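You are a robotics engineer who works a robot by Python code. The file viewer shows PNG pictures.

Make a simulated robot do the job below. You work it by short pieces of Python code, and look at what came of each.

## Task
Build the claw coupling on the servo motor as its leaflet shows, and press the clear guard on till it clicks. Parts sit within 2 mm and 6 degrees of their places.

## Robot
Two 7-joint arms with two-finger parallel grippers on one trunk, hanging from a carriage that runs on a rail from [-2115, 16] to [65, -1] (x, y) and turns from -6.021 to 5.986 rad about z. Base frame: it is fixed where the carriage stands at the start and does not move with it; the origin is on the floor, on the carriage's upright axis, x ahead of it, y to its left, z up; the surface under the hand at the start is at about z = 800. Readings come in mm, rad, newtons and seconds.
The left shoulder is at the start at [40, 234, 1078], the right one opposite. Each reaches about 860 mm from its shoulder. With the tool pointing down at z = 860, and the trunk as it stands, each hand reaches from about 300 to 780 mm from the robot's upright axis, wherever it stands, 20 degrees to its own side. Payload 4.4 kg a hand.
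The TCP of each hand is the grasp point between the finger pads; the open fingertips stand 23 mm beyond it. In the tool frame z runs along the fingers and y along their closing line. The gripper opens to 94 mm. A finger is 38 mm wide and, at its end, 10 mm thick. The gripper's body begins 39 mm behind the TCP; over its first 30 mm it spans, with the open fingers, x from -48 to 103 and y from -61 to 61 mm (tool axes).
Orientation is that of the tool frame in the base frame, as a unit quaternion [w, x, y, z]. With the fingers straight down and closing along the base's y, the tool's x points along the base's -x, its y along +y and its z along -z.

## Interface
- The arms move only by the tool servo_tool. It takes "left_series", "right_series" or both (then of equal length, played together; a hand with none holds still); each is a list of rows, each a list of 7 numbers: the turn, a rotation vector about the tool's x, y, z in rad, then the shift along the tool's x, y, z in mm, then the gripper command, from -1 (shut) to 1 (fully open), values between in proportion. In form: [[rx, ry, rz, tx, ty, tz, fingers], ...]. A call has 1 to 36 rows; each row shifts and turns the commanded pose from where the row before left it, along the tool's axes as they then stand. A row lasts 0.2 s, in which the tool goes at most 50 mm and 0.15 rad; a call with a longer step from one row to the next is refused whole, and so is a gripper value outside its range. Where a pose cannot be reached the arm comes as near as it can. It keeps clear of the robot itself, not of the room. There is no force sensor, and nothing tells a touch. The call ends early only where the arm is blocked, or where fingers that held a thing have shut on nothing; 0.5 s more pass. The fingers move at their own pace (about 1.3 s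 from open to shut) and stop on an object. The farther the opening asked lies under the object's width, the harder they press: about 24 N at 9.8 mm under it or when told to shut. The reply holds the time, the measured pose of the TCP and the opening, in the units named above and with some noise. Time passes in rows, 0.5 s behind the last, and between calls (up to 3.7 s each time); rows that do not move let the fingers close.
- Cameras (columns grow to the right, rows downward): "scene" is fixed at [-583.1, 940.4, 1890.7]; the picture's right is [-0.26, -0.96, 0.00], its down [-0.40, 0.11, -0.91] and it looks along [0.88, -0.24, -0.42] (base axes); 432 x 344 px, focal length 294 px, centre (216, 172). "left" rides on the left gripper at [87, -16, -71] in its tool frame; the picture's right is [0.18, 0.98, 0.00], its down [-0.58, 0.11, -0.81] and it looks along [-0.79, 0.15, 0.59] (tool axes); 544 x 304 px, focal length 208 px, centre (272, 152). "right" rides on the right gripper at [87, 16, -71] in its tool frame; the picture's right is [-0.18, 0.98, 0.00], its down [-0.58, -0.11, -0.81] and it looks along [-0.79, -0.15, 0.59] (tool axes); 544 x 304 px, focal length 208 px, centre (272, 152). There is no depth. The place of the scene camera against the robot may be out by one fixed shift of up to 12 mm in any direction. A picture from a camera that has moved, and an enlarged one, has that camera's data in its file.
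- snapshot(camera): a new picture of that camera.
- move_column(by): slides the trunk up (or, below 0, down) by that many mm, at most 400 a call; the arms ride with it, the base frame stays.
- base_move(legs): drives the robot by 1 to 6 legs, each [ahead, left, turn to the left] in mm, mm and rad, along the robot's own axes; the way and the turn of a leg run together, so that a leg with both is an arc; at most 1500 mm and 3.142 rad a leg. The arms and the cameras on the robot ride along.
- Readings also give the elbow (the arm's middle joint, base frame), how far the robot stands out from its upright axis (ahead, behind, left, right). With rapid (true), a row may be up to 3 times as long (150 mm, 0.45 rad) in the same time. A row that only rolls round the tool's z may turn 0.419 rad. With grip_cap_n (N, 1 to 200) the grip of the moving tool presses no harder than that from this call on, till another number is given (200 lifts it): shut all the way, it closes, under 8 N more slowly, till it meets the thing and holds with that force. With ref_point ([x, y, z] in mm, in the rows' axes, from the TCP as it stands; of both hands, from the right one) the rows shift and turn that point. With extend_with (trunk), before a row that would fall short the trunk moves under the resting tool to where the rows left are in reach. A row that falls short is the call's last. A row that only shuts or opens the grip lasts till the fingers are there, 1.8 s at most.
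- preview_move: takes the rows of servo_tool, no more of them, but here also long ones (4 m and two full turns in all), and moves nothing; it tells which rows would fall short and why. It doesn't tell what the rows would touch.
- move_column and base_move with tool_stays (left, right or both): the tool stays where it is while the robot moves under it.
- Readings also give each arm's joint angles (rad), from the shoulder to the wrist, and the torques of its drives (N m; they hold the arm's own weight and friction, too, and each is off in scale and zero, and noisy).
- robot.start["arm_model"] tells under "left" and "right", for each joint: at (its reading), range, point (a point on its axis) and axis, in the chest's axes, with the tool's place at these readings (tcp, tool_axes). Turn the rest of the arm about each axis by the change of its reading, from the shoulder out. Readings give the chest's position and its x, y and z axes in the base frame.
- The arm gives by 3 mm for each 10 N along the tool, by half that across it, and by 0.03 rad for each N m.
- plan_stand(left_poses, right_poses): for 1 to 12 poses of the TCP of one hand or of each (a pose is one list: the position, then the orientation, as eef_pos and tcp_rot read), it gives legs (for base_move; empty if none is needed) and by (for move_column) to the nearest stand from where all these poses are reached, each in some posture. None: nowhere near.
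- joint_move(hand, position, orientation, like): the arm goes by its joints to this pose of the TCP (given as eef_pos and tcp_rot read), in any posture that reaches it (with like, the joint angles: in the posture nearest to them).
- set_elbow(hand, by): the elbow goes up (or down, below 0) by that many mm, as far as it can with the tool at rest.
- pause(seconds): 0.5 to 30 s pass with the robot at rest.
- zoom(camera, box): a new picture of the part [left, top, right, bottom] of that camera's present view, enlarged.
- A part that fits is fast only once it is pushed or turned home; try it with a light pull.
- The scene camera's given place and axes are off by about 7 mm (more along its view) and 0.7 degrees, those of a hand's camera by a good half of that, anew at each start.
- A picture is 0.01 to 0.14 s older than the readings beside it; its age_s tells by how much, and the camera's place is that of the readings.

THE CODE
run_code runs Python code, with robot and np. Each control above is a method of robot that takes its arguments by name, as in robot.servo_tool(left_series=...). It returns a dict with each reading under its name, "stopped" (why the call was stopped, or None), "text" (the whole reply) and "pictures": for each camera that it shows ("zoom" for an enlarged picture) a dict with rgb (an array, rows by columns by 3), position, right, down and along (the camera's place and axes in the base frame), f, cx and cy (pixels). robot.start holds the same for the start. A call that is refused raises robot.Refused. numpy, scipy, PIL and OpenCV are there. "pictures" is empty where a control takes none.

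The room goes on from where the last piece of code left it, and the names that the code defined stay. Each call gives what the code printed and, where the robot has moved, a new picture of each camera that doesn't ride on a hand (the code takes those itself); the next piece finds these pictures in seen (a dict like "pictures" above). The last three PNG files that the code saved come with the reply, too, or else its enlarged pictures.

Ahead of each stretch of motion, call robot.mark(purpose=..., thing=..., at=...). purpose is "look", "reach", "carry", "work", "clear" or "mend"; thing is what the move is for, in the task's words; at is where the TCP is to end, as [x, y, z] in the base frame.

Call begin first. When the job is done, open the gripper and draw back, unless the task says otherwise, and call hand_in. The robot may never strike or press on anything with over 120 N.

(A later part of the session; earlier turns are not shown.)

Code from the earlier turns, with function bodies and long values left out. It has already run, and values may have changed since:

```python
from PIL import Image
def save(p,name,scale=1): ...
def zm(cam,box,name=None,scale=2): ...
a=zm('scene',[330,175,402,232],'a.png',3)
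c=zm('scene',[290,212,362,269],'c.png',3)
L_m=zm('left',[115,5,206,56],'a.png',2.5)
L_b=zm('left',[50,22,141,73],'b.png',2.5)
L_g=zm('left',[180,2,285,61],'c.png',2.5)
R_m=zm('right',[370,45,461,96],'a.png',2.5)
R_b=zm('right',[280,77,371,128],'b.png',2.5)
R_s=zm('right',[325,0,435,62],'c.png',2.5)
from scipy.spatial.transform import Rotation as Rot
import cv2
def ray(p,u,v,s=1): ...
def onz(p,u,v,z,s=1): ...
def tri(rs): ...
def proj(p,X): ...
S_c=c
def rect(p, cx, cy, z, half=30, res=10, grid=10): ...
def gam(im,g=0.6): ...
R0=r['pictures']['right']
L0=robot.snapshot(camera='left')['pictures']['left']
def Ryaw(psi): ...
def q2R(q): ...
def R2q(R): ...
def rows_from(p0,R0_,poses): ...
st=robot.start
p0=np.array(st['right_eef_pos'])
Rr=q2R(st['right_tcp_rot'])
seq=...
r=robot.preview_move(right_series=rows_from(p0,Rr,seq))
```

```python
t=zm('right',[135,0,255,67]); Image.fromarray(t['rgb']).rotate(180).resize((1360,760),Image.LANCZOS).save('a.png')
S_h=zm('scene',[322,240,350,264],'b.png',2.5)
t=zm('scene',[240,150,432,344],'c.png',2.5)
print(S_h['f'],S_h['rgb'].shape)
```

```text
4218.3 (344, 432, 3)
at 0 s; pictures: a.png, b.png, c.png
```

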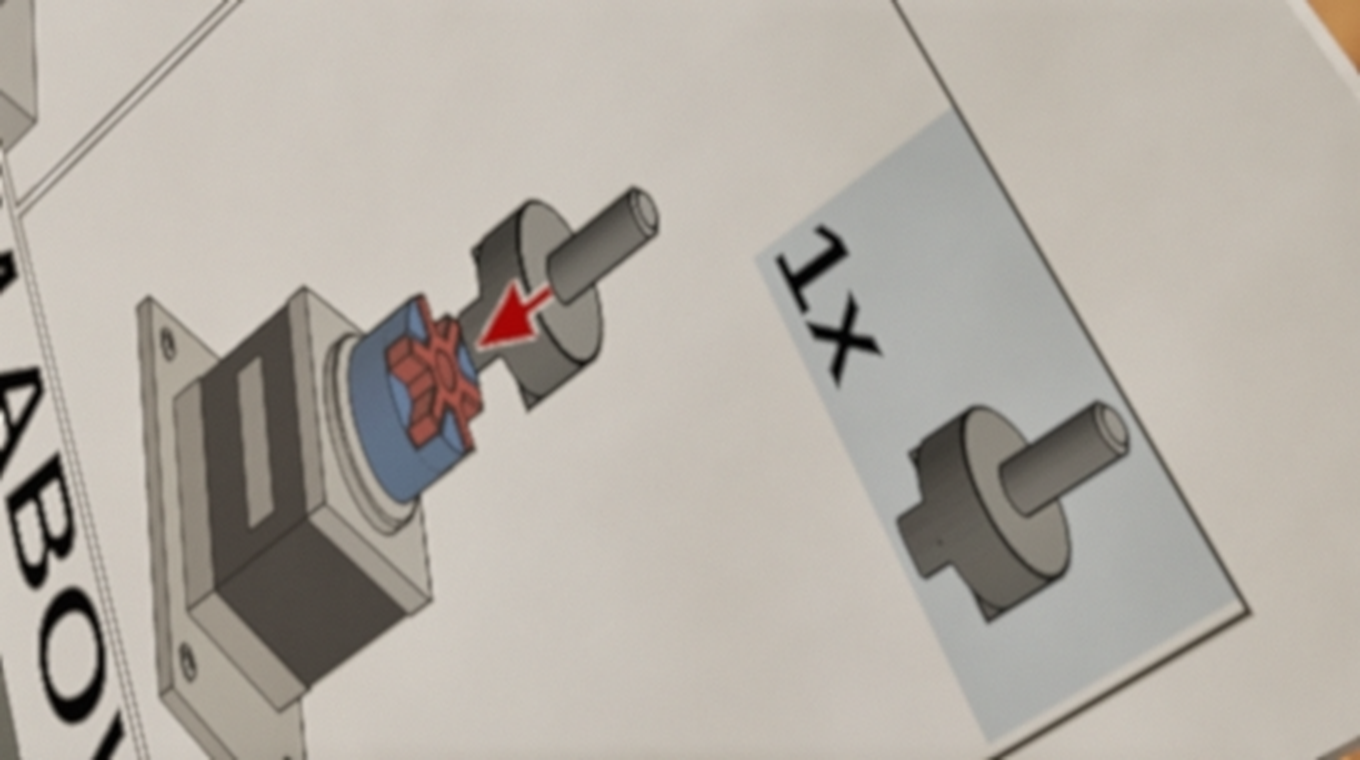

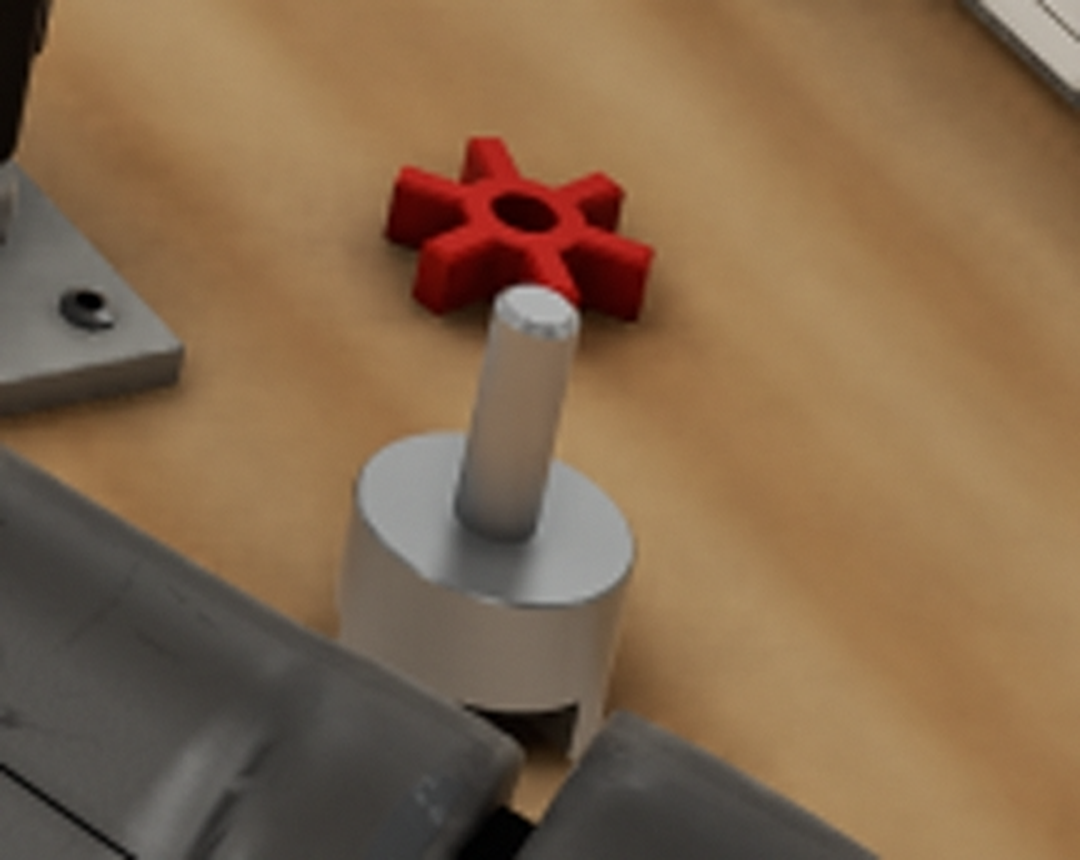

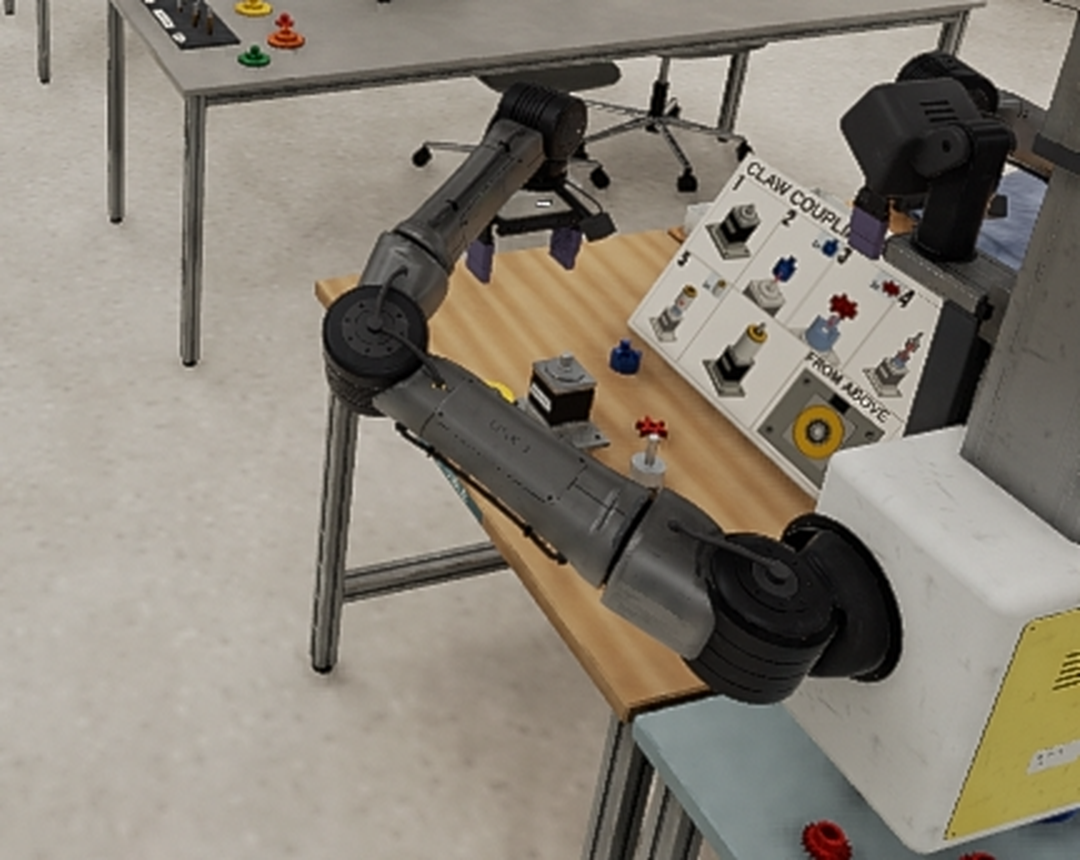

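```python
LOG=[]
def note(r):
    global cur
    cur=r; LOG.append({k:v for k,v in r.items() if k!='pictures'})
    R=q2R(r['left_tcp_rot']); e=(R*Ryaw(0).inv()).as_euler('zyx',degrees=True)
    print('t',r['time'],'stopped',r['stopped'],'pos',r['left_eef_pos'],'ypr',e,'open',r['left_opening'],'elbow',r['left_elbow'])
    print('  q',r['left_joint angles'],'tau',r['left_joint torques'],'chest',r['chest position'])
    return r
robot.mark(purpose='reach',thing='blue hub',at=[682,-138,828])
r=note(robot.base_move(legs=[[0,0,-0.52]])); print(r['text'])
L1=robot.snapshot(camera='left')['pictures']['left']; save(L1,'a.png',2)
print({k:(np.round(v,4).tolist()) for k,v in L1.items() if k!='rgb'})
```

```text
t 8.5 stopped None pos [525.5, -102.3, 1142.0] ypr [-30.13   0.    -0.  ] open 93.9 elbow [521.1, 189.5, 1155.4]
  q [1.791, 0.613, -1.232, 1.656, 1.812, -2.011, 1.129] tau [21.54, 0.0, 8.16, -0.76, 0.11, -0.05, 0.02] chest [0.0, 0.3, 1077.2]
time: 8.5
left_eef_pos: [525.5, -102.3, 1142.0]
left_tcp_rot: [0.0, 0.26, 0.966, 0.0]
left_opening: 93.9
left_joint angles: [1.791, 0.613, -1.232, 1.656, 1.812, -2.011, 1.129]
left_joint torques: [21.54, 0.0, 8.16, -0.76, 0.11, -0.05, 0.02]
left_elbow: [521.1, 189.5, 1155.4]
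right_eef_pos: [223.4, -388.7, 1174.7]
right_tcp_rot: [0.0, 0.259, 0.966, 0.0]
right_opening: 94.1
right_joint angles: [1.937, 0.848, -1.222, 1.993, -1.049, 2.011, -1.833]
right_joint torques: [15.36, -1.79, 5.49, -3.9, 0.05, 0.09, 0.14]
right_elbow: [2.9, -572.7, 1184.5]
trunk travel left (down, up): [-215.0, 555.0]
robot x, y, heading: [-1.8, 1.3, -0.52]
stands out: [557.0, 94.0, 504.0, 572.0]
chest position: [0.0, 0.3, 1077.2]
chest axes: [[0.8653, -0.5012, -0.0001], [0.5012, 0.8653, -0.0003], [0.0002, 0.0002, 1.0]]
{'position': [442.1, -71.9, 1211.3], 'right': [0.3335, 0.9428, -0.0002], 'down': [0.5587, -0.1975, 0.8056], 'along': [0.7594, -0.2688, -0.5925], 'f': 207.6, 'cx': 272.0, 'cy': 152.0, 'age_s': 0.122}
at 9 s; pictures: scene, a.png
```

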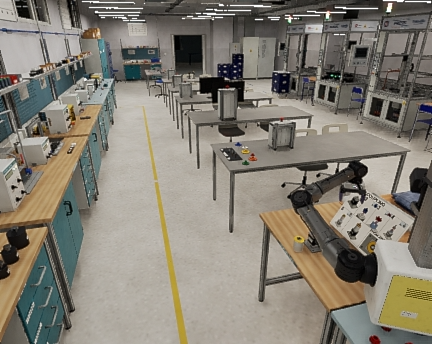

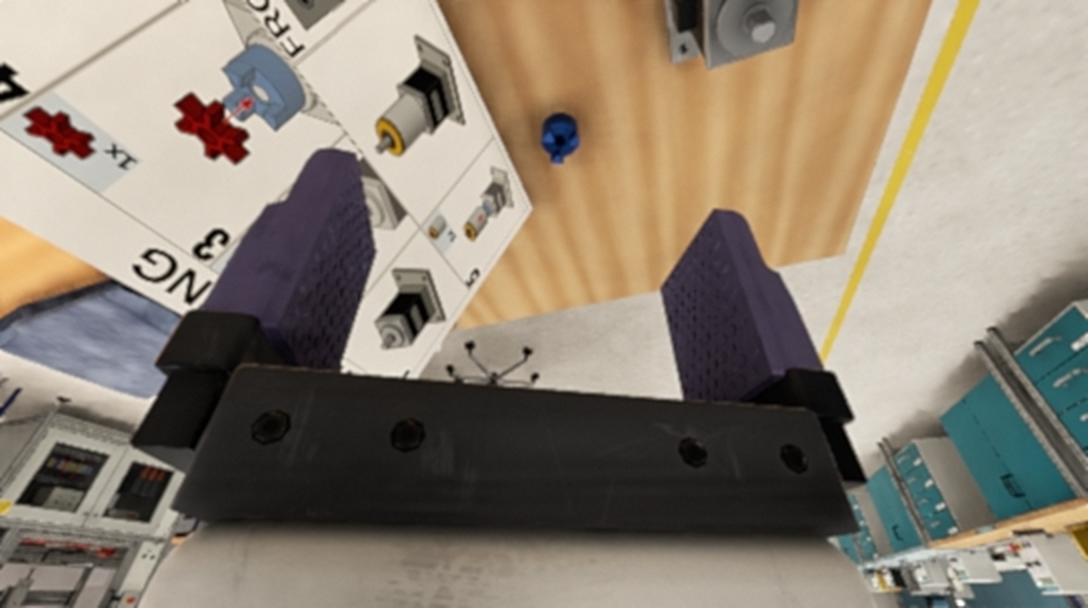

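```python
def look(X,r=30,cam='left',name=None,scale=2.5,full=None):
    P=full or robot.snapshot(camera=cam)['pictures'][cam]
    H,W=P['rgb'].shape[:2]
    d=np.random.RandomState(0).randn(200,3); d/=np.linalg.norm(d,axis=1)[:,None]
    uv=proj(P,np.array(X)+r*d); lo=uv.min(0);hi=uv.max(0);cc=(lo+hi)/2
    w=min(W,max(hi[0]-lo[0],(hi[1]-lo[1])*W/H,W/6));h=w*H/W
    l=np.clip(cc[0]-w/2,0,W-w);t=np.clip(cc[1]-h/2,0,H-h)
    return zm(cam,[l,t,l+w,t+h],name,scale)
L1_m=look([594,27,903],35,name='a.png')
L1_b=look([682,-138,820],30,name='b.png')
t=look([470,-12,830],40,cam='scene',name='c.png')
F1=zm('left',[115,65,206,116]);F2=zm('left',[315,98,406,149]);F3=zm('left',[115,105,206,156])
```

```text
at 9 s; pictures: a.png, b.png, c.png
```

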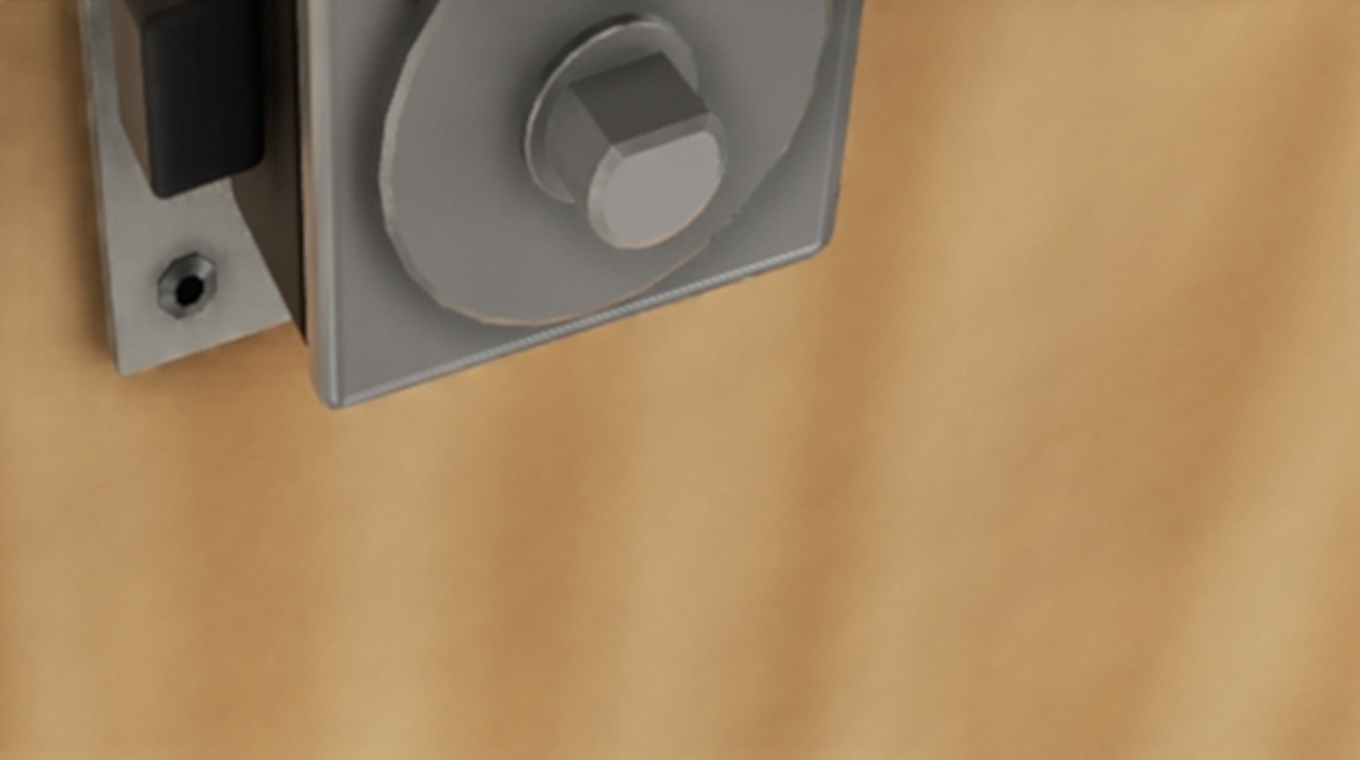

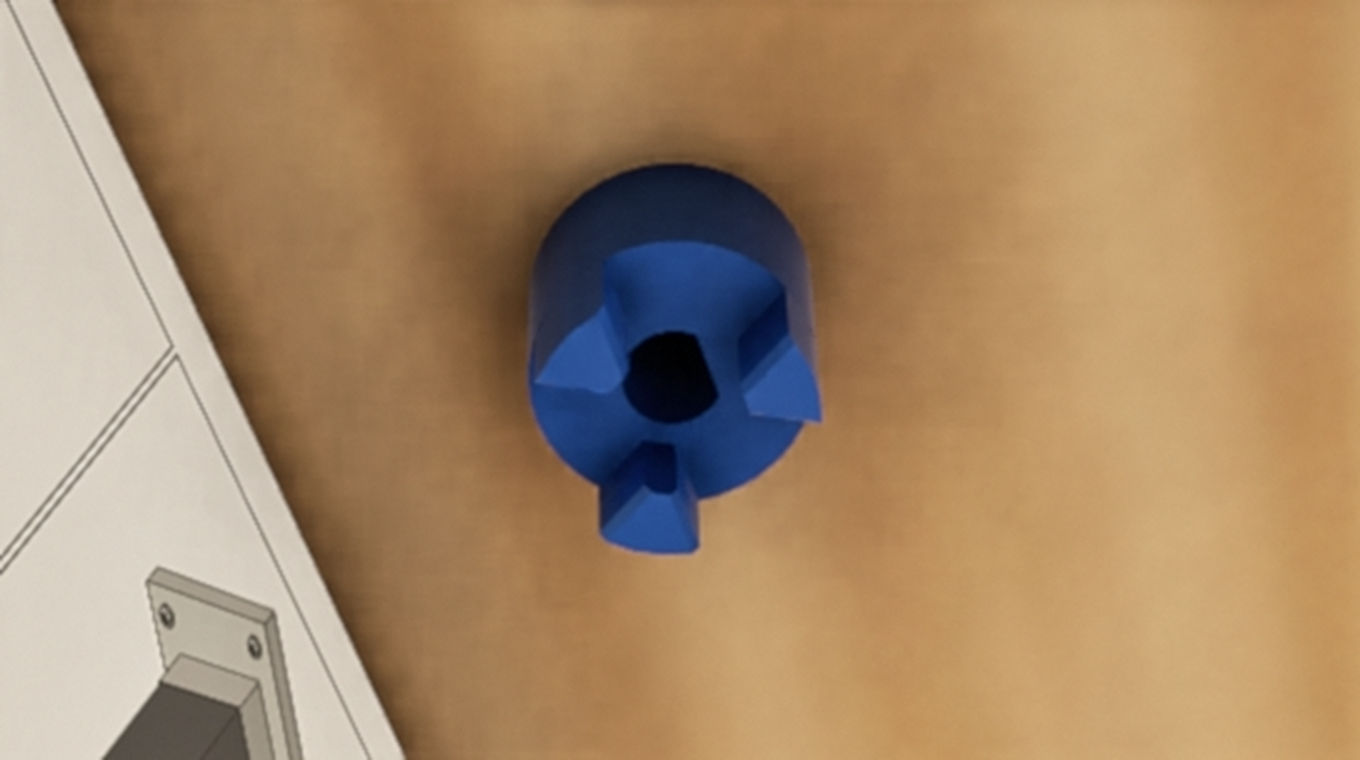

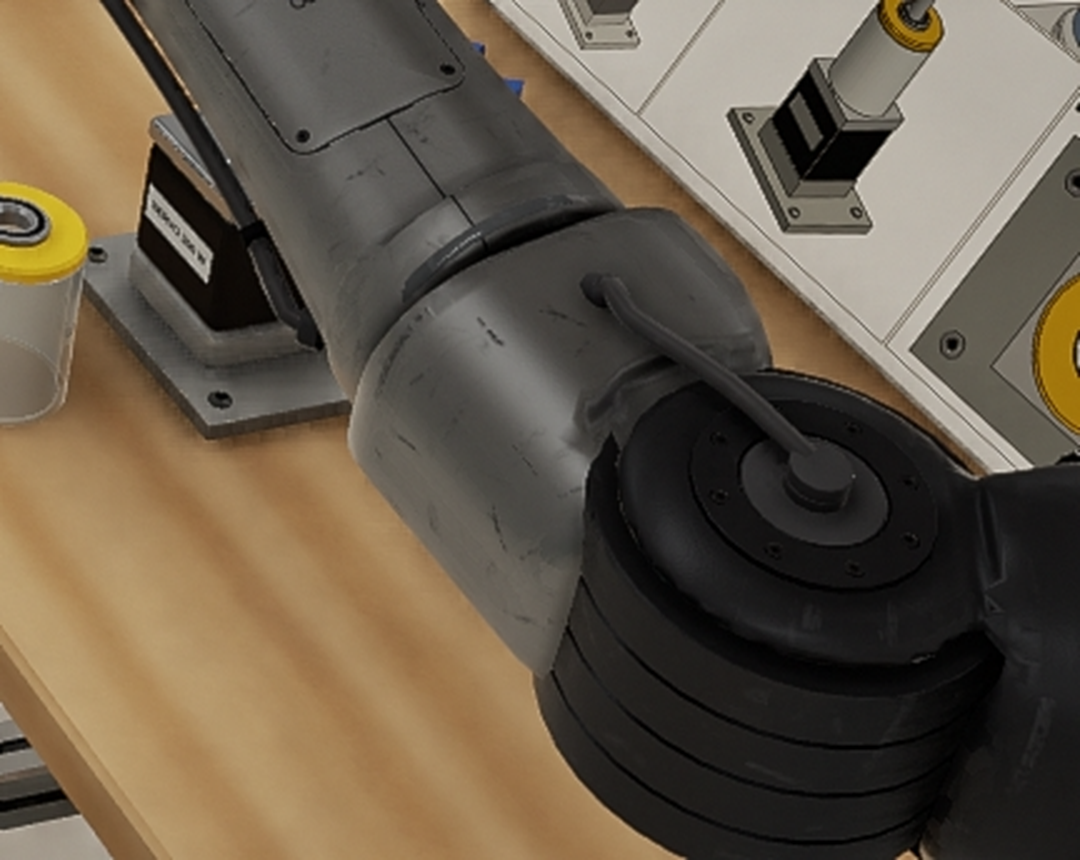

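```python
print('shaft',tri([ray(L_m,596,588,2.5),ray(L1_m,657,183,2.5)]))
print('flat corner',tri([ray(L_m,588,437,2.5),ray(L1_m,569,87,2.5)]),tri([ray(L_m,527,521,2.5),ray(L1_m,610,146,2.5)]))
print('bore',tri([ray(L_b,625,410,2.5),ray(L1_b,671,376,2.5)]))
cmd={'p':np.array([525.5,-101.0,1141.2]),'R':Ryaw(-30.05),'g':1.0}
def gval(w): return float(np.clip(w/47.0-1,-1,1))
def smooth(n):
    t=np.arange(1,n+1)/n; return 0.5*t+0.5*(3*t**2-2*t**3)
def play(poses,**kw):
    rows=rows_from(cmd['p'],cmd['R'],poses)
    r=robot.servo_tool(left_series=rows,**kw)
    cmd['p']=np.array(poses[-1][0],float);cmd['R']=poses[-1][1];cmd['g']=poses[-1][2]
    note(r); print('  cmd',cmd['p'],(cmd['R']*Ryaw(0).inv()).as_euler('zyx',degrees=True),'meas-cmd',np.array(r['left_eef_pos'])-cmd['p'])
    if r['stopped']: print(r['text'])
    return r
def seg(p0,R0_,g0,p1,R1,g1,step=30,rstep=0.11,n=None):
    p0=np.array(p0,float);p1=np.array(p1,float);rv=(R0_.inv()*R1).as_rotvec()
    n=n or max(1,int(np.ceil(np.linalg.norm(p1-p0)/step)),int(np.ceil(np.linalg.norm(rv)/rstep)))
    return [(p0+(p1-p0)*s,R0_*Rot.from_rotvec(rv*s),g0+(g1-g0)*s) for s in smooth(n)]
def go(p=None,R=None,g=None,step=30,n=None,**kw):
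    return play(seg(cmd['p'],cmd['R'],cmd['g'],cmd['p'] if p is None else p,cmd['R'] if R is None else R,cmd['g'] if g is None else g,step,n=n),**kw)
r=go([680,-137,885],Ryaw(-30.05),gval(62))
print(r['pictures'].keys())
L2=robot.snapshot(camera='left')['pictures']['left']; save(L2,'a.png',2)
L2_b=look([682,-138,820],28,name='b.png')
print({k:(np.round(v,4).tolist()) for k,v in L2.items() if k!='rgb'})
```

```text
shaft (array([593.86,  23.97, 913.93]), [0.79, 0.79])
flat corner (array([588.51,  19.34, 897.17]), [0.67, 0.67]) (array([588.56,  19.06, 913.55]), [0.85, 0.85])
bore (array([ 679.98, -138.07,  821.52]), [1.04, 1.04])
t 11.1 stopped None pos [680.4, -137.5, 884.4] ypr [-30.13   0.28  -0.16] open 62.2 elbow [526.8, 149.9, 1065.6]
  q [1.539, 0.52, -1.607, 1.161, 1.573, -1.513, 0.641] tau [26.15, 0.54, 8.5, 0.11, -0.03, 0.02, 0.05] chest [0.3, 0.6, 1076.8]
  cmd [ 680. -137.  885.] [-30.05   0.    -0.  ] meas-cmd [ 0.4 -0.5 -0.6]
dict_keys([])
{'position': [598.8, -106.7, 954.5], 'right': [0.3338, 0.9426, -0.005], 'down': [0.5638, -0.1954, 0.8025], 'along': [0.7555, -0.2706, -0.5966], 'f': 207.6, 'cx': 272.0, 'cy': 152.0, 'age_s': 0.118}
at 11 s; pictures: scene, a.png, b.png
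```

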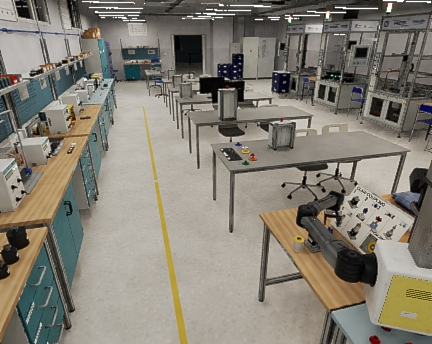

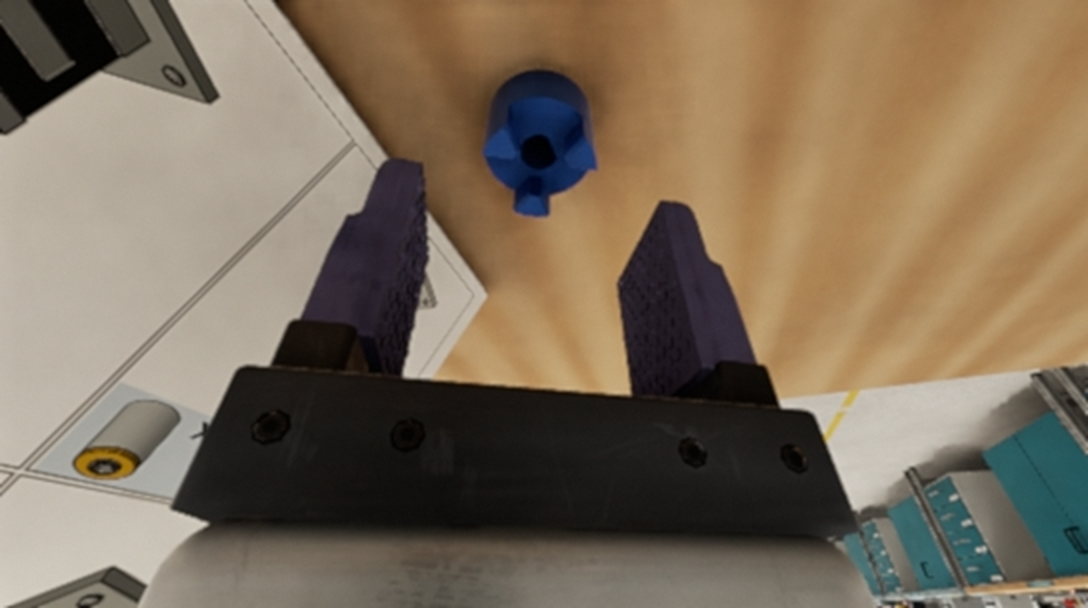

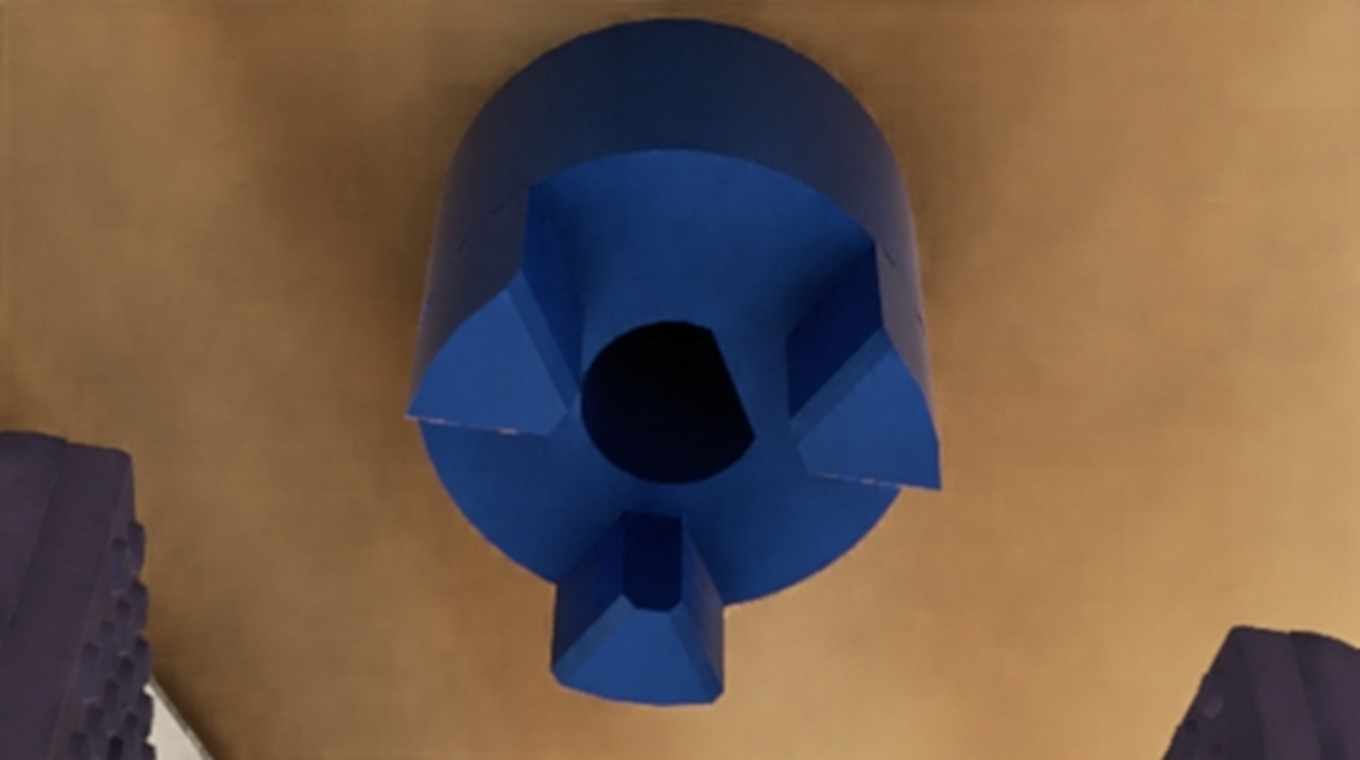

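```python
src=r'''
import numpy as np, cv2
from scipy.spatial.transform import Rotation as Rot
from scipy.optimize import least_squares
from scipy.ndimage import map_coordinates, gaussian_filter1d
from PIL import Image, ImageDraw
def arc(r,z,a0=0,a1=2*np.pi,n=48):
    a=a0+(a1-a0)*(np.arange(n)+.5)/n
    return np.c_[r*np.cos(a),r*np.sin(a),np.full(n,z),-np.sin(a),np.cos(a),np.zeros(n)]
def line(p,q,n=6):
    p=np.array(p,float);q=np.array(q,float);s=((np.arange(n)+1)/(n+1))[:,None];d=(q-p)/np.linalg.norm(q-p)
    return np.c_[p+(q-p)*s,np.tile(d,(n,1))]
def rz(A,a):
    c,s=np.cos(a),np.sin(a);M=np.array([[c,s,0],[-s,c,0],[0,0,1]]);return np.c_[A[:,:3]@M,A[:,3:]@M]
def sil(r,z0,z1,c,n=8):
    a=np.arctan2(c[1],c[0]);b=np.arccos(min(1,r/np.hypot(c[0],c[1])))
    return np.vstack([line([r*np.cos(a+s*b),r*np.sin(a+s*b),z0],[r*np.cos(a+s*b),r*np.sin(a+s*b),z1],n) for s in(1,-1)])
def pol(r,a,z): return [r*np.cos(a),r*np.sin(a),z]
def hub(P,c):
    R,H,C,rb,fd,ri,off,ch=[P['hub.'+k] for k in 'R H C rb fd ri off ch'.split()]
    ha=lambda r,o:np.pi/6-np.arcsin(o/r)
    af=np.arccos(fd/rb)
    L=[arc(R,0,n=72),arc(rb,H,af,2*np.pi-af,30),line(pol(rb,af,H),pol(rb,-af,H),8),sil(R,0,H,c)]
    K=[arc(R,H,ha(R,off)+.04,2*np.pi/3-ha(R,off)-.04,16),arc(R,H+C,-ha(R,off+ch)+.04,ha(R,off+ch)-.04,8)]
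    for s in(1,-1):
        K+=[line(pol(ri,s*ha(ri,off),H),pol(R,s*ha(R,off),H)),line(pol(R,s*ha(R,off),H),pol(R,s*ha(R,off),H+C-ch)),
            line(pol(ri,s*ha(ri,off),H+C-ch),pol(R,s*ha(R,off),H+C-ch)),line(pol(ri,s*ha(ri,off),H),pol(ri,s*ha(ri,off),H+C-ch)),
            line(pol(ri,s*ha(ri,off+ch),H+C),pol(R,s*ha(R,off+ch),H+C))]
    K=np.vstack(K)
    return np.vstack(L+[rz(K,k*2*np.pi/3) for k in range(3)])
def inclaw(X,R,ri,off,ch,zrel,C,e):
    r=np.hypot(X[...,0],X[...,1]);a=np.abs((np.arctan2(X[...,1],X[...,0])+np.pi/3)%(2*np.pi/3)-np.pi/3)
    d=r*np.sin(np.pi/6-a)
    return (r<R-e)&(r>ri+e)&(d>off+e+np.maximum(0,zrel-(C-ch)))&(zrel>-1)&(zrel<C-e)
def hub_in(P,X,e=0.03):
    R,H,C,rb,fd,ri,off,ch=[P['hub.'+k] for k in 'R H C rb fd ri off ch'.split()]
    r=np.hypot(X[...,0],X[...,1]);z=X[...,2]
    return ((r<R-e)&(z>e)&(z<H-e)&((r>rb+e)|(X[...,0]>fd+e)))|inclaw(X,R,ri,off,ch,z-H,C,e)
def mot(P,c):
    # z=0: flange top, +x: the flat's normal
    w,rb,hb,rc,hc,rs,hs,fd,ch,da=[P['mot.'+k] for k in 'w rb hb rc hc rs hs fd ch da'.split()]
    af=np.arccos(fd/rs)
    L=[arc(rb,hb,n=72),arc(rc,hc,n=36),arc(rs,hs-ch,af,2*np.pi-af,30),line(pol(rs,af,hs-ch),pol(rs,-af,hs-ch),8),line(pol(rs,af,hc),pol(rs,-af,hc),8),sil(rs,hc,hs-ch,c)]
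    for s in(1,-1): L.append(line(pol(rs,s*af,hc),pol(rs,s*af,hs-ch),8))
    for k in range(4):
        a=k*np.pi/2+np.radians(da); cl=rz(np.r_[c,0,0,0][None],-a)[0]
        # rounded rim: silhouette of a fillet
        rr=P['mot.rr'];d=np.array([cl[0]-(w-rr),cl[2]+rr]);d/=np.linalg.norm(d);n=np.array([d[1],-d[0]])
        x,z=w-rr+rr*n[0],-rr+rr*n[1]
        if cl[0]>w-8: x,z=0,-20
        L.append(rz(line([x,-w+3,z],[x,w-3,z],20),a))
    return np.vstack(L)
def mot_in(P,X,e=0.03):
    w,rb,hb,rc,hc,rs,hs,fd,ch,da=[P['mot.'+k] for k in 'w rb hb rc hc rs hs fd ch da'.split()]
    r=np.hypot(X[...,0],X[...,1]);z=X[...,2];k=np.maximum(0,z-(hs-ch))
    return ((np.abs(X[...,0])<w-1.5)&(np.abs(X[...,1])<w-1.5)&(z<-e)&(z>-90))|((z>-1)&(((r<rb-e)&(z<hb-e))|((r<rc-e)&(z<hc-e))|((r<rs-e-k)&(z<hs-e)&(X[...,0]<fd-e-k))))
MODELS={'hub':(hub,hub_in),'mot':(mot,mot_in)}
# nominal camera mount in the tool
CP=np.array([87.,-16,-71]); _al=np.array([-0.7922,0.1493,0.5917]);_al/=np.linalg.norm(_al);_r=np.cross(_al,[0,0,1.]);_r/=np.linalg.norm(_r)
CR=np.c_[_r,np.cross(_al,_r),_al]
class Fit:
    def __init__(s): s.P={};s.prior={};s.views={};s.pics=[];s.inst={}
    def par(s,k,v,sig): s.P[k]=float(v);s.prior[k]=(float(v),sig)
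    def six(s,n,v,sig):
        for k,a,b in zip(['x','y','z','a','b','c'],v,sig): s.par(n+'.'+k,a,b)
    def get(s,n,P=None): P=P or s.P;return np.array([P[n+'.'+k] for k in 'xyzabc'])
    def view(s,n,p,sp=0.7,sr=0.12):
        M=np.c_[p['right'],p['down'],p['along']];U,_,V=np.linalg.svd(M);M=U@V;Rt=M@CR.T
        s.views[n]=(np.array(p['position'])-Rt@CP,Rt);s.six(n,[0]*6,[sp]*3+[sr]*3)
    def tool(s,n,P=None):
        d=s.get(n,P);t,R=s.views[n];return t+d[:3],Rot.from_rotvec(np.radians(d[3:])).as_matrix()@R
    def cam(s,n,P=None):
        t,R=s.tool(n,P);h=s.get('he',P);return t+R@(CP+h[:3]),R@Rot.from_rotvec(np.radians(h[3:])).as_matrix()@CR
    def fix(s,n,p):
        o,M=s.cam(n);q=dict(p);q.update(position=o,right=M[:,0],down=M[:,1],along=M[:,2]);return q
    def add(s,n,model,v,sig,held=False): s.inst[n]=(model,held);s.six(n,v,sig)
    def pose(s,i,v,P=None):
        d=s.get(i,P);R=(Rot.from_rotvec(np.radians([d[3],d[4],0]))*Rot.from_euler('z',d[5],degrees=True)).as_matrix();t=d[:3]
        if s.inst[i][1]:   # hand frame: x away from the camera, y as the tool's, z up
            tt,Rt=s.tool(v,P);Rt=Rt@np.diag([-1.,1,-1]);return tt+Rt@t,Rt@R
        return t,R
    def pic(s,v,p,insts,opening,occ=()): s.pics.append(dict(v=v,p=p,insts=list(insts),w=opening,occ=list(occ),obs={}));return len(s.pics)-1
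    def geo(s,q,i,P=None):
        P=P or s.P;o,M=s.cam(q['v'],P);t,R=s.pose(i,q['v'],P);A=MODELS[s.inst[i][0]][0](P,(o-t)@R)
        X=A[:,:3]@R.T+t;T=A[:,3:]@R.T;p=q['p']
        def pr(X): Y=(X-o)@M;return np.c_[p['cx']+p['f']*Y[:,0]/Y[:,2],p['cy']+p['f']*Y[:,1]/Y[:,2]]
        return X,pr(X),pr(X+.05*T)
    def vis(s,q,i):
        X,uv,uv2=s.geo(q,i);o,M=s.cam(q['v']);d=o-X;D=np.linalg.norm(d,axis=1)[:,None];d/=D
        Y=X[:,None]+d[:,None]*np.r_[np.arange(.2,6,.2),np.arange(6,110,.6)][None,:,None];ok=np.ones(len(X),bool)
        for j in q['insts']+q['occ']:
            t,R=s.pose(j,q['v']);ok&=~MODELS[s.inst[j][0]][1](s.P,(Y-t)@R).any(1)
        t,R=s.tool(q['v']);Z=((o-d[:,None]*np.minimum(np.arange(20,170,1.)[None],D)[:,:,None])-t)@R
        ay=np.abs(Z[...,1]);ok&=~(((np.abs(Z[...,0])<21)&(ay>q['w']/2-1)&(ay<q['w']/2+17)&(Z[...,2]<25))|((Z[...,2]<-37)&(Z[...,0]<32))).any(1)
        H,W=q['p']['rgb'].shape[:2];ok&=(uv[:,0]>4)&(uv[:,0]<W-4)&(uv[:,1]>4)&(uv[:,1]<H-4)
        return ok,uv,uv2
    def match(s,k,rad=4,thr=2.5):
        q=s.pics[k];im=np.asarray(q['p']['rgb'],float)
        for i in q['insts']:
            ok,uv,uv2=s.vis(q,i);idx=np.where(ok)[0]
            if not len(idx): q['obs'].pop(i,None);continue
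            t=(uv2-uv)[idx];t/=np.linalg.norm(t,axis=1)[:,None];n=np.c_[-t[:,1],t[:,0]];ss=np.arange(-rad-2,rad+2.01,.25)
            G=uv[idx][:,None,None]+n[:,None,None]*ss[None,:,None,None]+t[:,None,None]*np.arange(-2,2.1,1)[None,None,:,None]-.5
            pr=np.stack([map_coordinates(im[...,c],[G[...,1],G[...,0]],order=1,mode='nearest').mean(2) for c in range(3)],-1)
            g=np.linalg.norm(gaussian_filter1d(pr,2.5,axis=1,order=1)*4,axis=2)
            pk=np.zeros_like(g,bool);pk[:,8:-8]=((g[:,1:-1]>=g[:,:-2])&(g[:,1:-1]>g[:,2:]))[:,7:-7]
            sc=np.where(pk&(g>thr),np.sqrt(g)*np.exp(-.5*(ss/(.7*rad))**2),0);j=sc.argmax(1);a=np.arange(len(j));good=sc[a,j]>0;j=np.clip(j,1,len(ss)-2)
            dd=ss[j]+.125*(g[a,j-1]-g[a,j+1])/np.minimum(-1e-9,g[a,j-1]-2*g[a,j]+g[a,j+1])
            q['obs'][i]=(idx[good],(uv[idx]+n*dd[:,None])[good],n[good],np.minimum(1,g[a,j]/12)[good])
    def res1(s,q,i,P=None):
        idx,m,n,w=q['obs'][i];return ((s.geo(q,i,P)[1][idx]-m)*n).sum(1)*w
    def solve(s,free=None,pics=None,it=4,c=0.6,sig=0.8):
        ks=[k for k in s.P if s.prior[k][1]>0 and (free is None or k in free or k.split('.')[0] in free)]
        blocks=[(q,i) for n,q in enumerate(s.pics) if pics is None or n in pics for i in q['obs']]
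        for _ in range(it):
            A=np.diag([1/s.prior[k][1]**2 for k in ks]);b=np.array([(s.prior[k][0]-s.P[k])/s.prior[k][1]**2 for k in ks])
            for q,i in blocks:
                jj=[j for j,k in enumerate(ks) if k.split('.')[0] in(q['v'],'he',i,s.inst[i][0])]
                if not jj: continue
                r=s.res1(q,i);J=[]
                for j in jj: P=dict(s.P);P[ks[j]]+=1e-4;J.append((s.res1(q,i,P)-r)/1e-4)
                J=np.array(J).T;w=1/(1+(r/c)**2)/sig**2
                A[np.ix_(jj,jj)]+=J.T@(J*w[:,None]);b[jj]-=J.T@(w*r)
            for co,val,sg in getattr(s,'lin',[]):
                J=np.array([co.get(k,0) for k in ks],float);r=sum(v*s.P[k] for k,v in co.items())-val;A+=np.outer(J,J)/sg**2;b-=J*r/sg**2
            d=np.linalg.solve(A,b)
            for k,x in zip(ks,d): s.P[k]+=x
        s.ks=ks;s.C=np.linalg.inv(A);s.sd=dict(zip(ks,np.sqrt(np.diag(s.C))))
    def run(s,pics,rads=(8,5,3,2),free=None,only=False):
        for rad in rads:
            for k in pics: s.match(k,rad)
            s.solve(free,pics if only else None,c=max(.4,rad/5))
    def show(s,*ns):
        for n in ns: print(n,' '.join('%s=%.2f(%.2f)'%(k.split('.')[1],v,s.sd.get(k,0)) for k,v in s.P.items() if k.split('.')[0]==n))
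    def stats(s):
        print(' | '.join('%d %s %s n%d %.2f'%(k,q['v'],i,len(q['obs'][i][0]),np.median(np.abs(s.res1(q,i)))) for k,q in enumerate(s.pics) for i in q['obs']))
    def over(s,k,name=None,sc=2.5,g=0.75):
        q=s.pics[k];im=Image.fromarray((255*(np.asarray(q['p']['rgb'])/255.)**g).astype(np.uint8));im=im.resize((int(im.width*sc),int(im.height*sc)),Image.LANCZOS);D=ImageDraw.Draw(im)
        for i in q['insts']:
            ok,uv,_=s.vis(q,i)
            for u,v in uv[ok]*sc: D.ellipse([u-1.8,v-1.8,u+1.2,v+1.2],fill=(0,255,0))
        if name: im.save(name)
        return im
'''
open('fitlib.py','w').write(src); exec(src)
F=Fit()
F.six('he',[0]*6,[2.5]*3+[0.3]*3)
for k,v,sg in [('R',20,.5),('H',22,2),('C',12,2),('rb',7.2,.5),('fd',5.3,.5),('ri',10.3,1),('off',3,.5),('ch',1.2,.5)]: F.par('hub.'+k,v,sg)
for k,v,sg in [('w',30,1),('rb',23.7,1),('hb',4,2),('rc',9,.5),('hc',6,2),('rs',7,.3),('hs',24,3),('fd',5,.5),('ch',1.2,0),('da',0,.3),('rr',1.5,.3)]: F.par('mot.'+k,v,sg)
F.view('v0',L_b);F.view('v1',L1_b);F.view('v2',L2_b)
x=tri([ray(L_b,625,410,2.5),ray(L1_b,671,376,2.5),ray(L2_b,672,402,2.5)]);print(x)
F.add('H0','hub',[x[0][0],x[0][1],x[0][2]-22,0,0,91],[5,5,5,0,0,5])
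F.add('M','mot',[593.7,24,891,0,0,179],[5,5,5,0,0,5])
F.pic('v0',L_b,['H0'],94);F.pic('v1',L1_b,['H0'],94);F.pic('v2',L2_b,['H0'],62);F.pic('v0',L_m,['M'],94);F.pic('v1',L1_m,['M'],94)
F.run(range(5),(12,8,6),free=['v0','v1','v2','he','H0','M'])
F.run(range(5),(6,4,3,2,2))
F.show('he','v0','v1','v2','H0','hub','M','mot');F.stats()
F.over(2,'a.png');F.over(3,'b.png');F.over(4,'c.png')
```

```text
(array([ 679.99, -138.02,  821.59]), [1.0, 1.08, 0.1])
he x=1.02(1.63) y=1.15(1.60) z=-0.15(2.06) a=-0.04(0.08) b=-0.22(0.09) c=0.12(0.18)
v0 x=-0.29(0.65) y=-0.09(0.64) z=-0.56(0.55) a=0.00(0.09) b=-0.02(0.08) c=-0.03(0.08)
v1 x=0.11(0.54) y=0.34(0.56) z=0.46(0.52) a=0.00(0.09) b=0.01(0.09) c=-0.01(0.08)
v2 x=0.15(0.57) y=-0.29(0.57) z=0.11(0.60) a=-0.01(0.09) b=-0.02(0.09) c=0.01(0.09)
H0 x=680.80(1.84) y=-137.26(1.93) z=802.46(2.15) a=0.00(0.00) b=0.00(0.00) c=91.41(0.19)
hub R=19.94(0.06) H=19.46(0.09) C=11.96(0.06) rb=7.06(0.03) fd=5.07(0.05) ri=10.37(0.05) off=3.00(0.02) ch=1.12(0.03)
M x=593.83(1.80) y=25.08(1.78) z=887.54(2.15) a=0.00(0.00) b=0.00(0.00) c=179.33(0.30)
mot w=29.92(0.26) rb=23.90(0.07) hb=6.09(0.49) rc=9.04(0.04) hc=9.87(0.49) rs=7.00(0.03) hs=28.15(0.50) fd=5.02(0.03) ch=1.20(0.00) da=0.04(0.24) rr=1.60(0.30)
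0 v0 H0 n296 0.16 | 1 v1 H0 n296 0.14 | 2 v2 H0 n297 0.15 | 3 v0 M n205 0.16 | 4 v1 M n177 0.12
at 11 s; pictures: a.png, b.png, c.png
```

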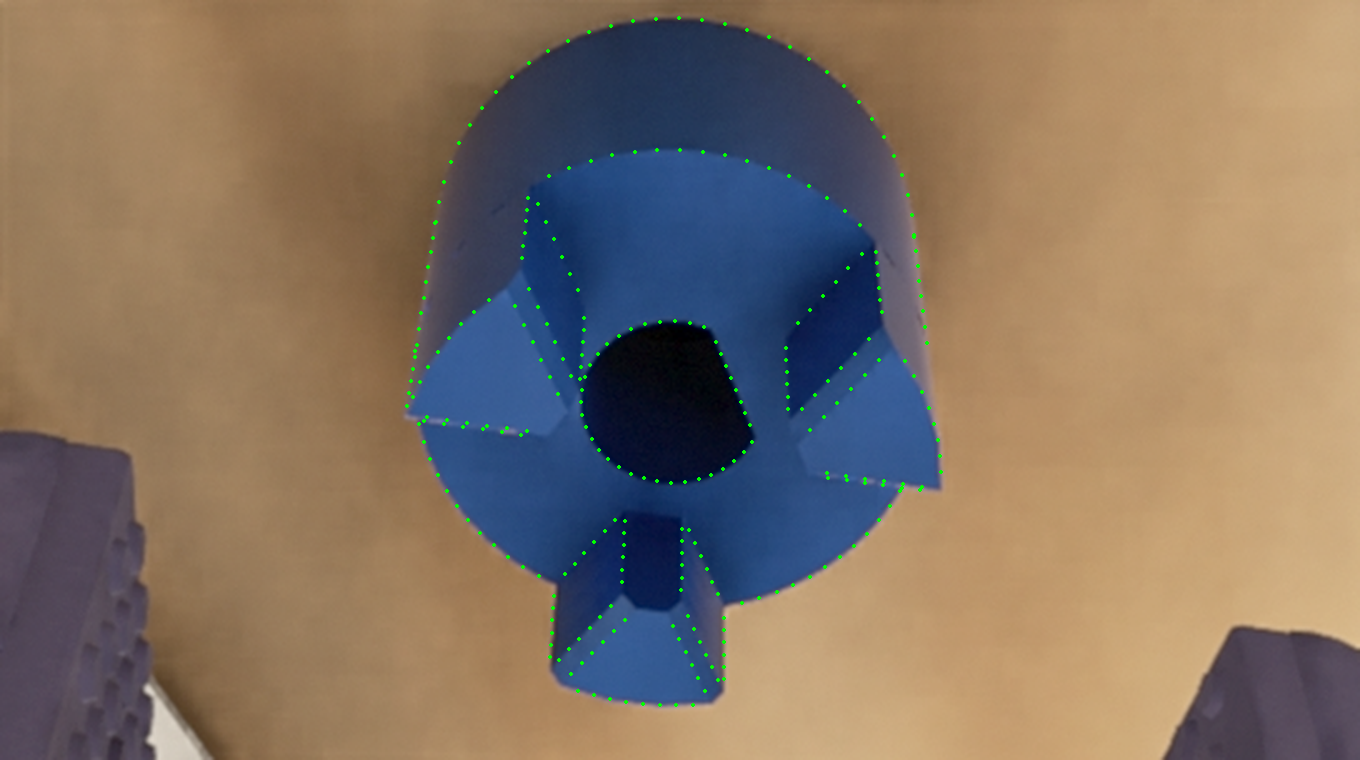

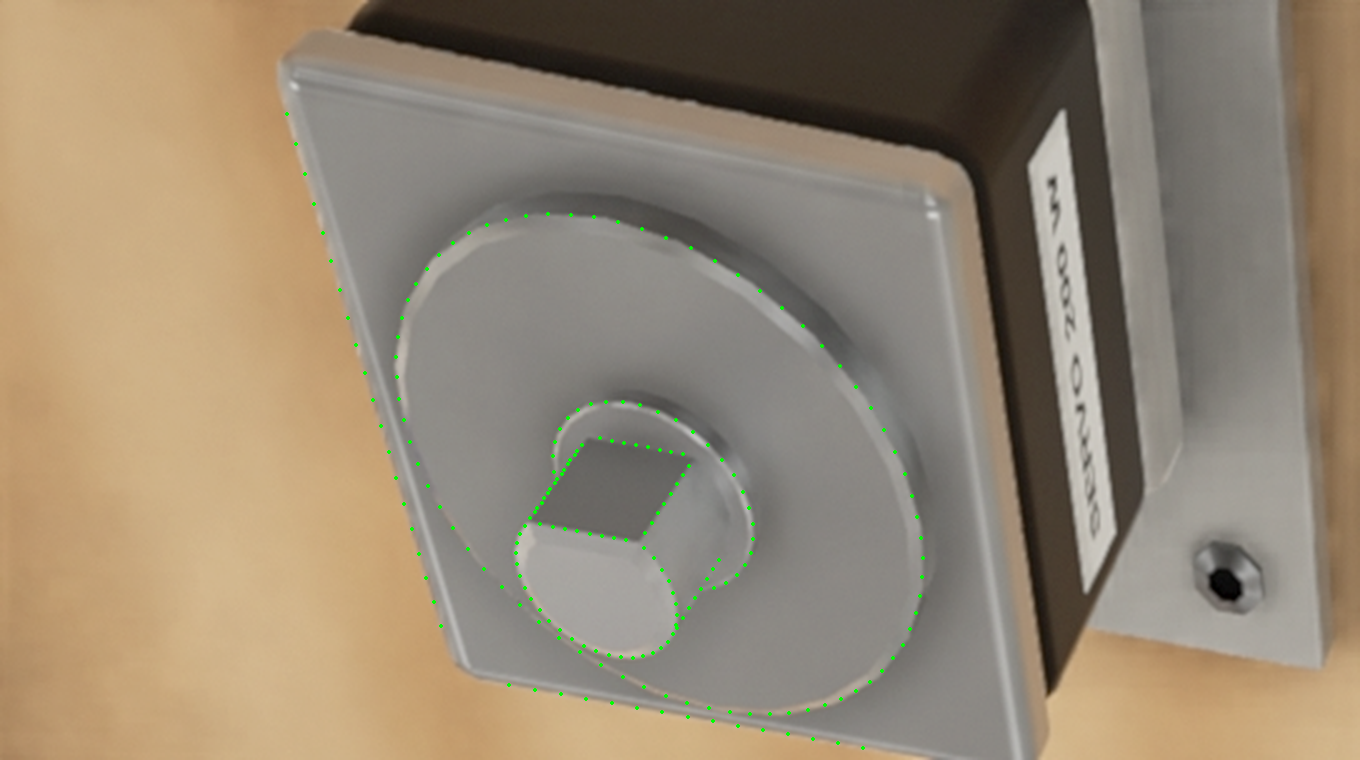

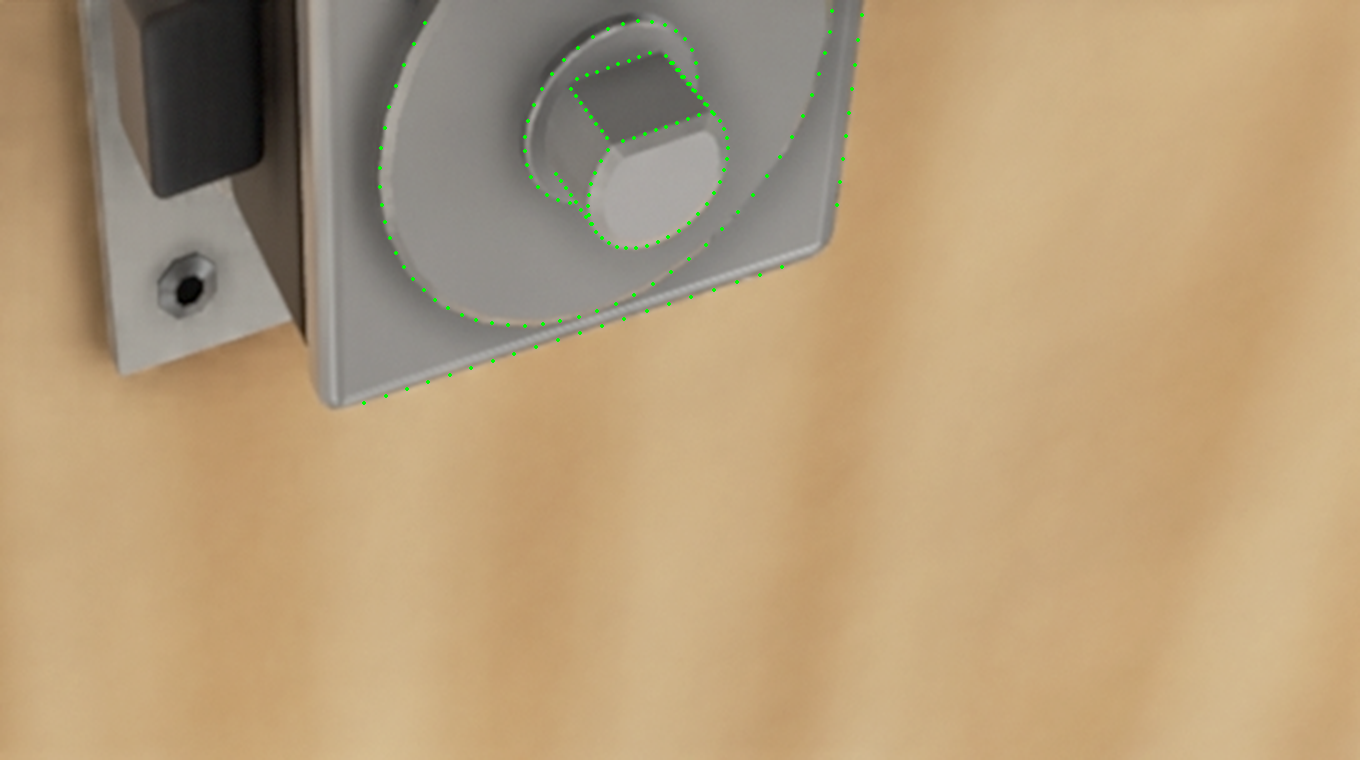

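```python
G1=zm('left',[160,70,251,121]);G2=zm('left',[290,95,381,146])
save(F1,'a.png',2.5);save(F2,'b.png',2.5);save(G2,'c.png',2.5)
for n,p in [('a',F1),('b',F2),('c',G2)]:
    Image.fromarray(gam(p['rgb'],0.6)).resize((1360,760),Image.LANCZOS).save(n+'.png')
```

```text
at 11 s; pictures: a.png, b.png, c.png
```

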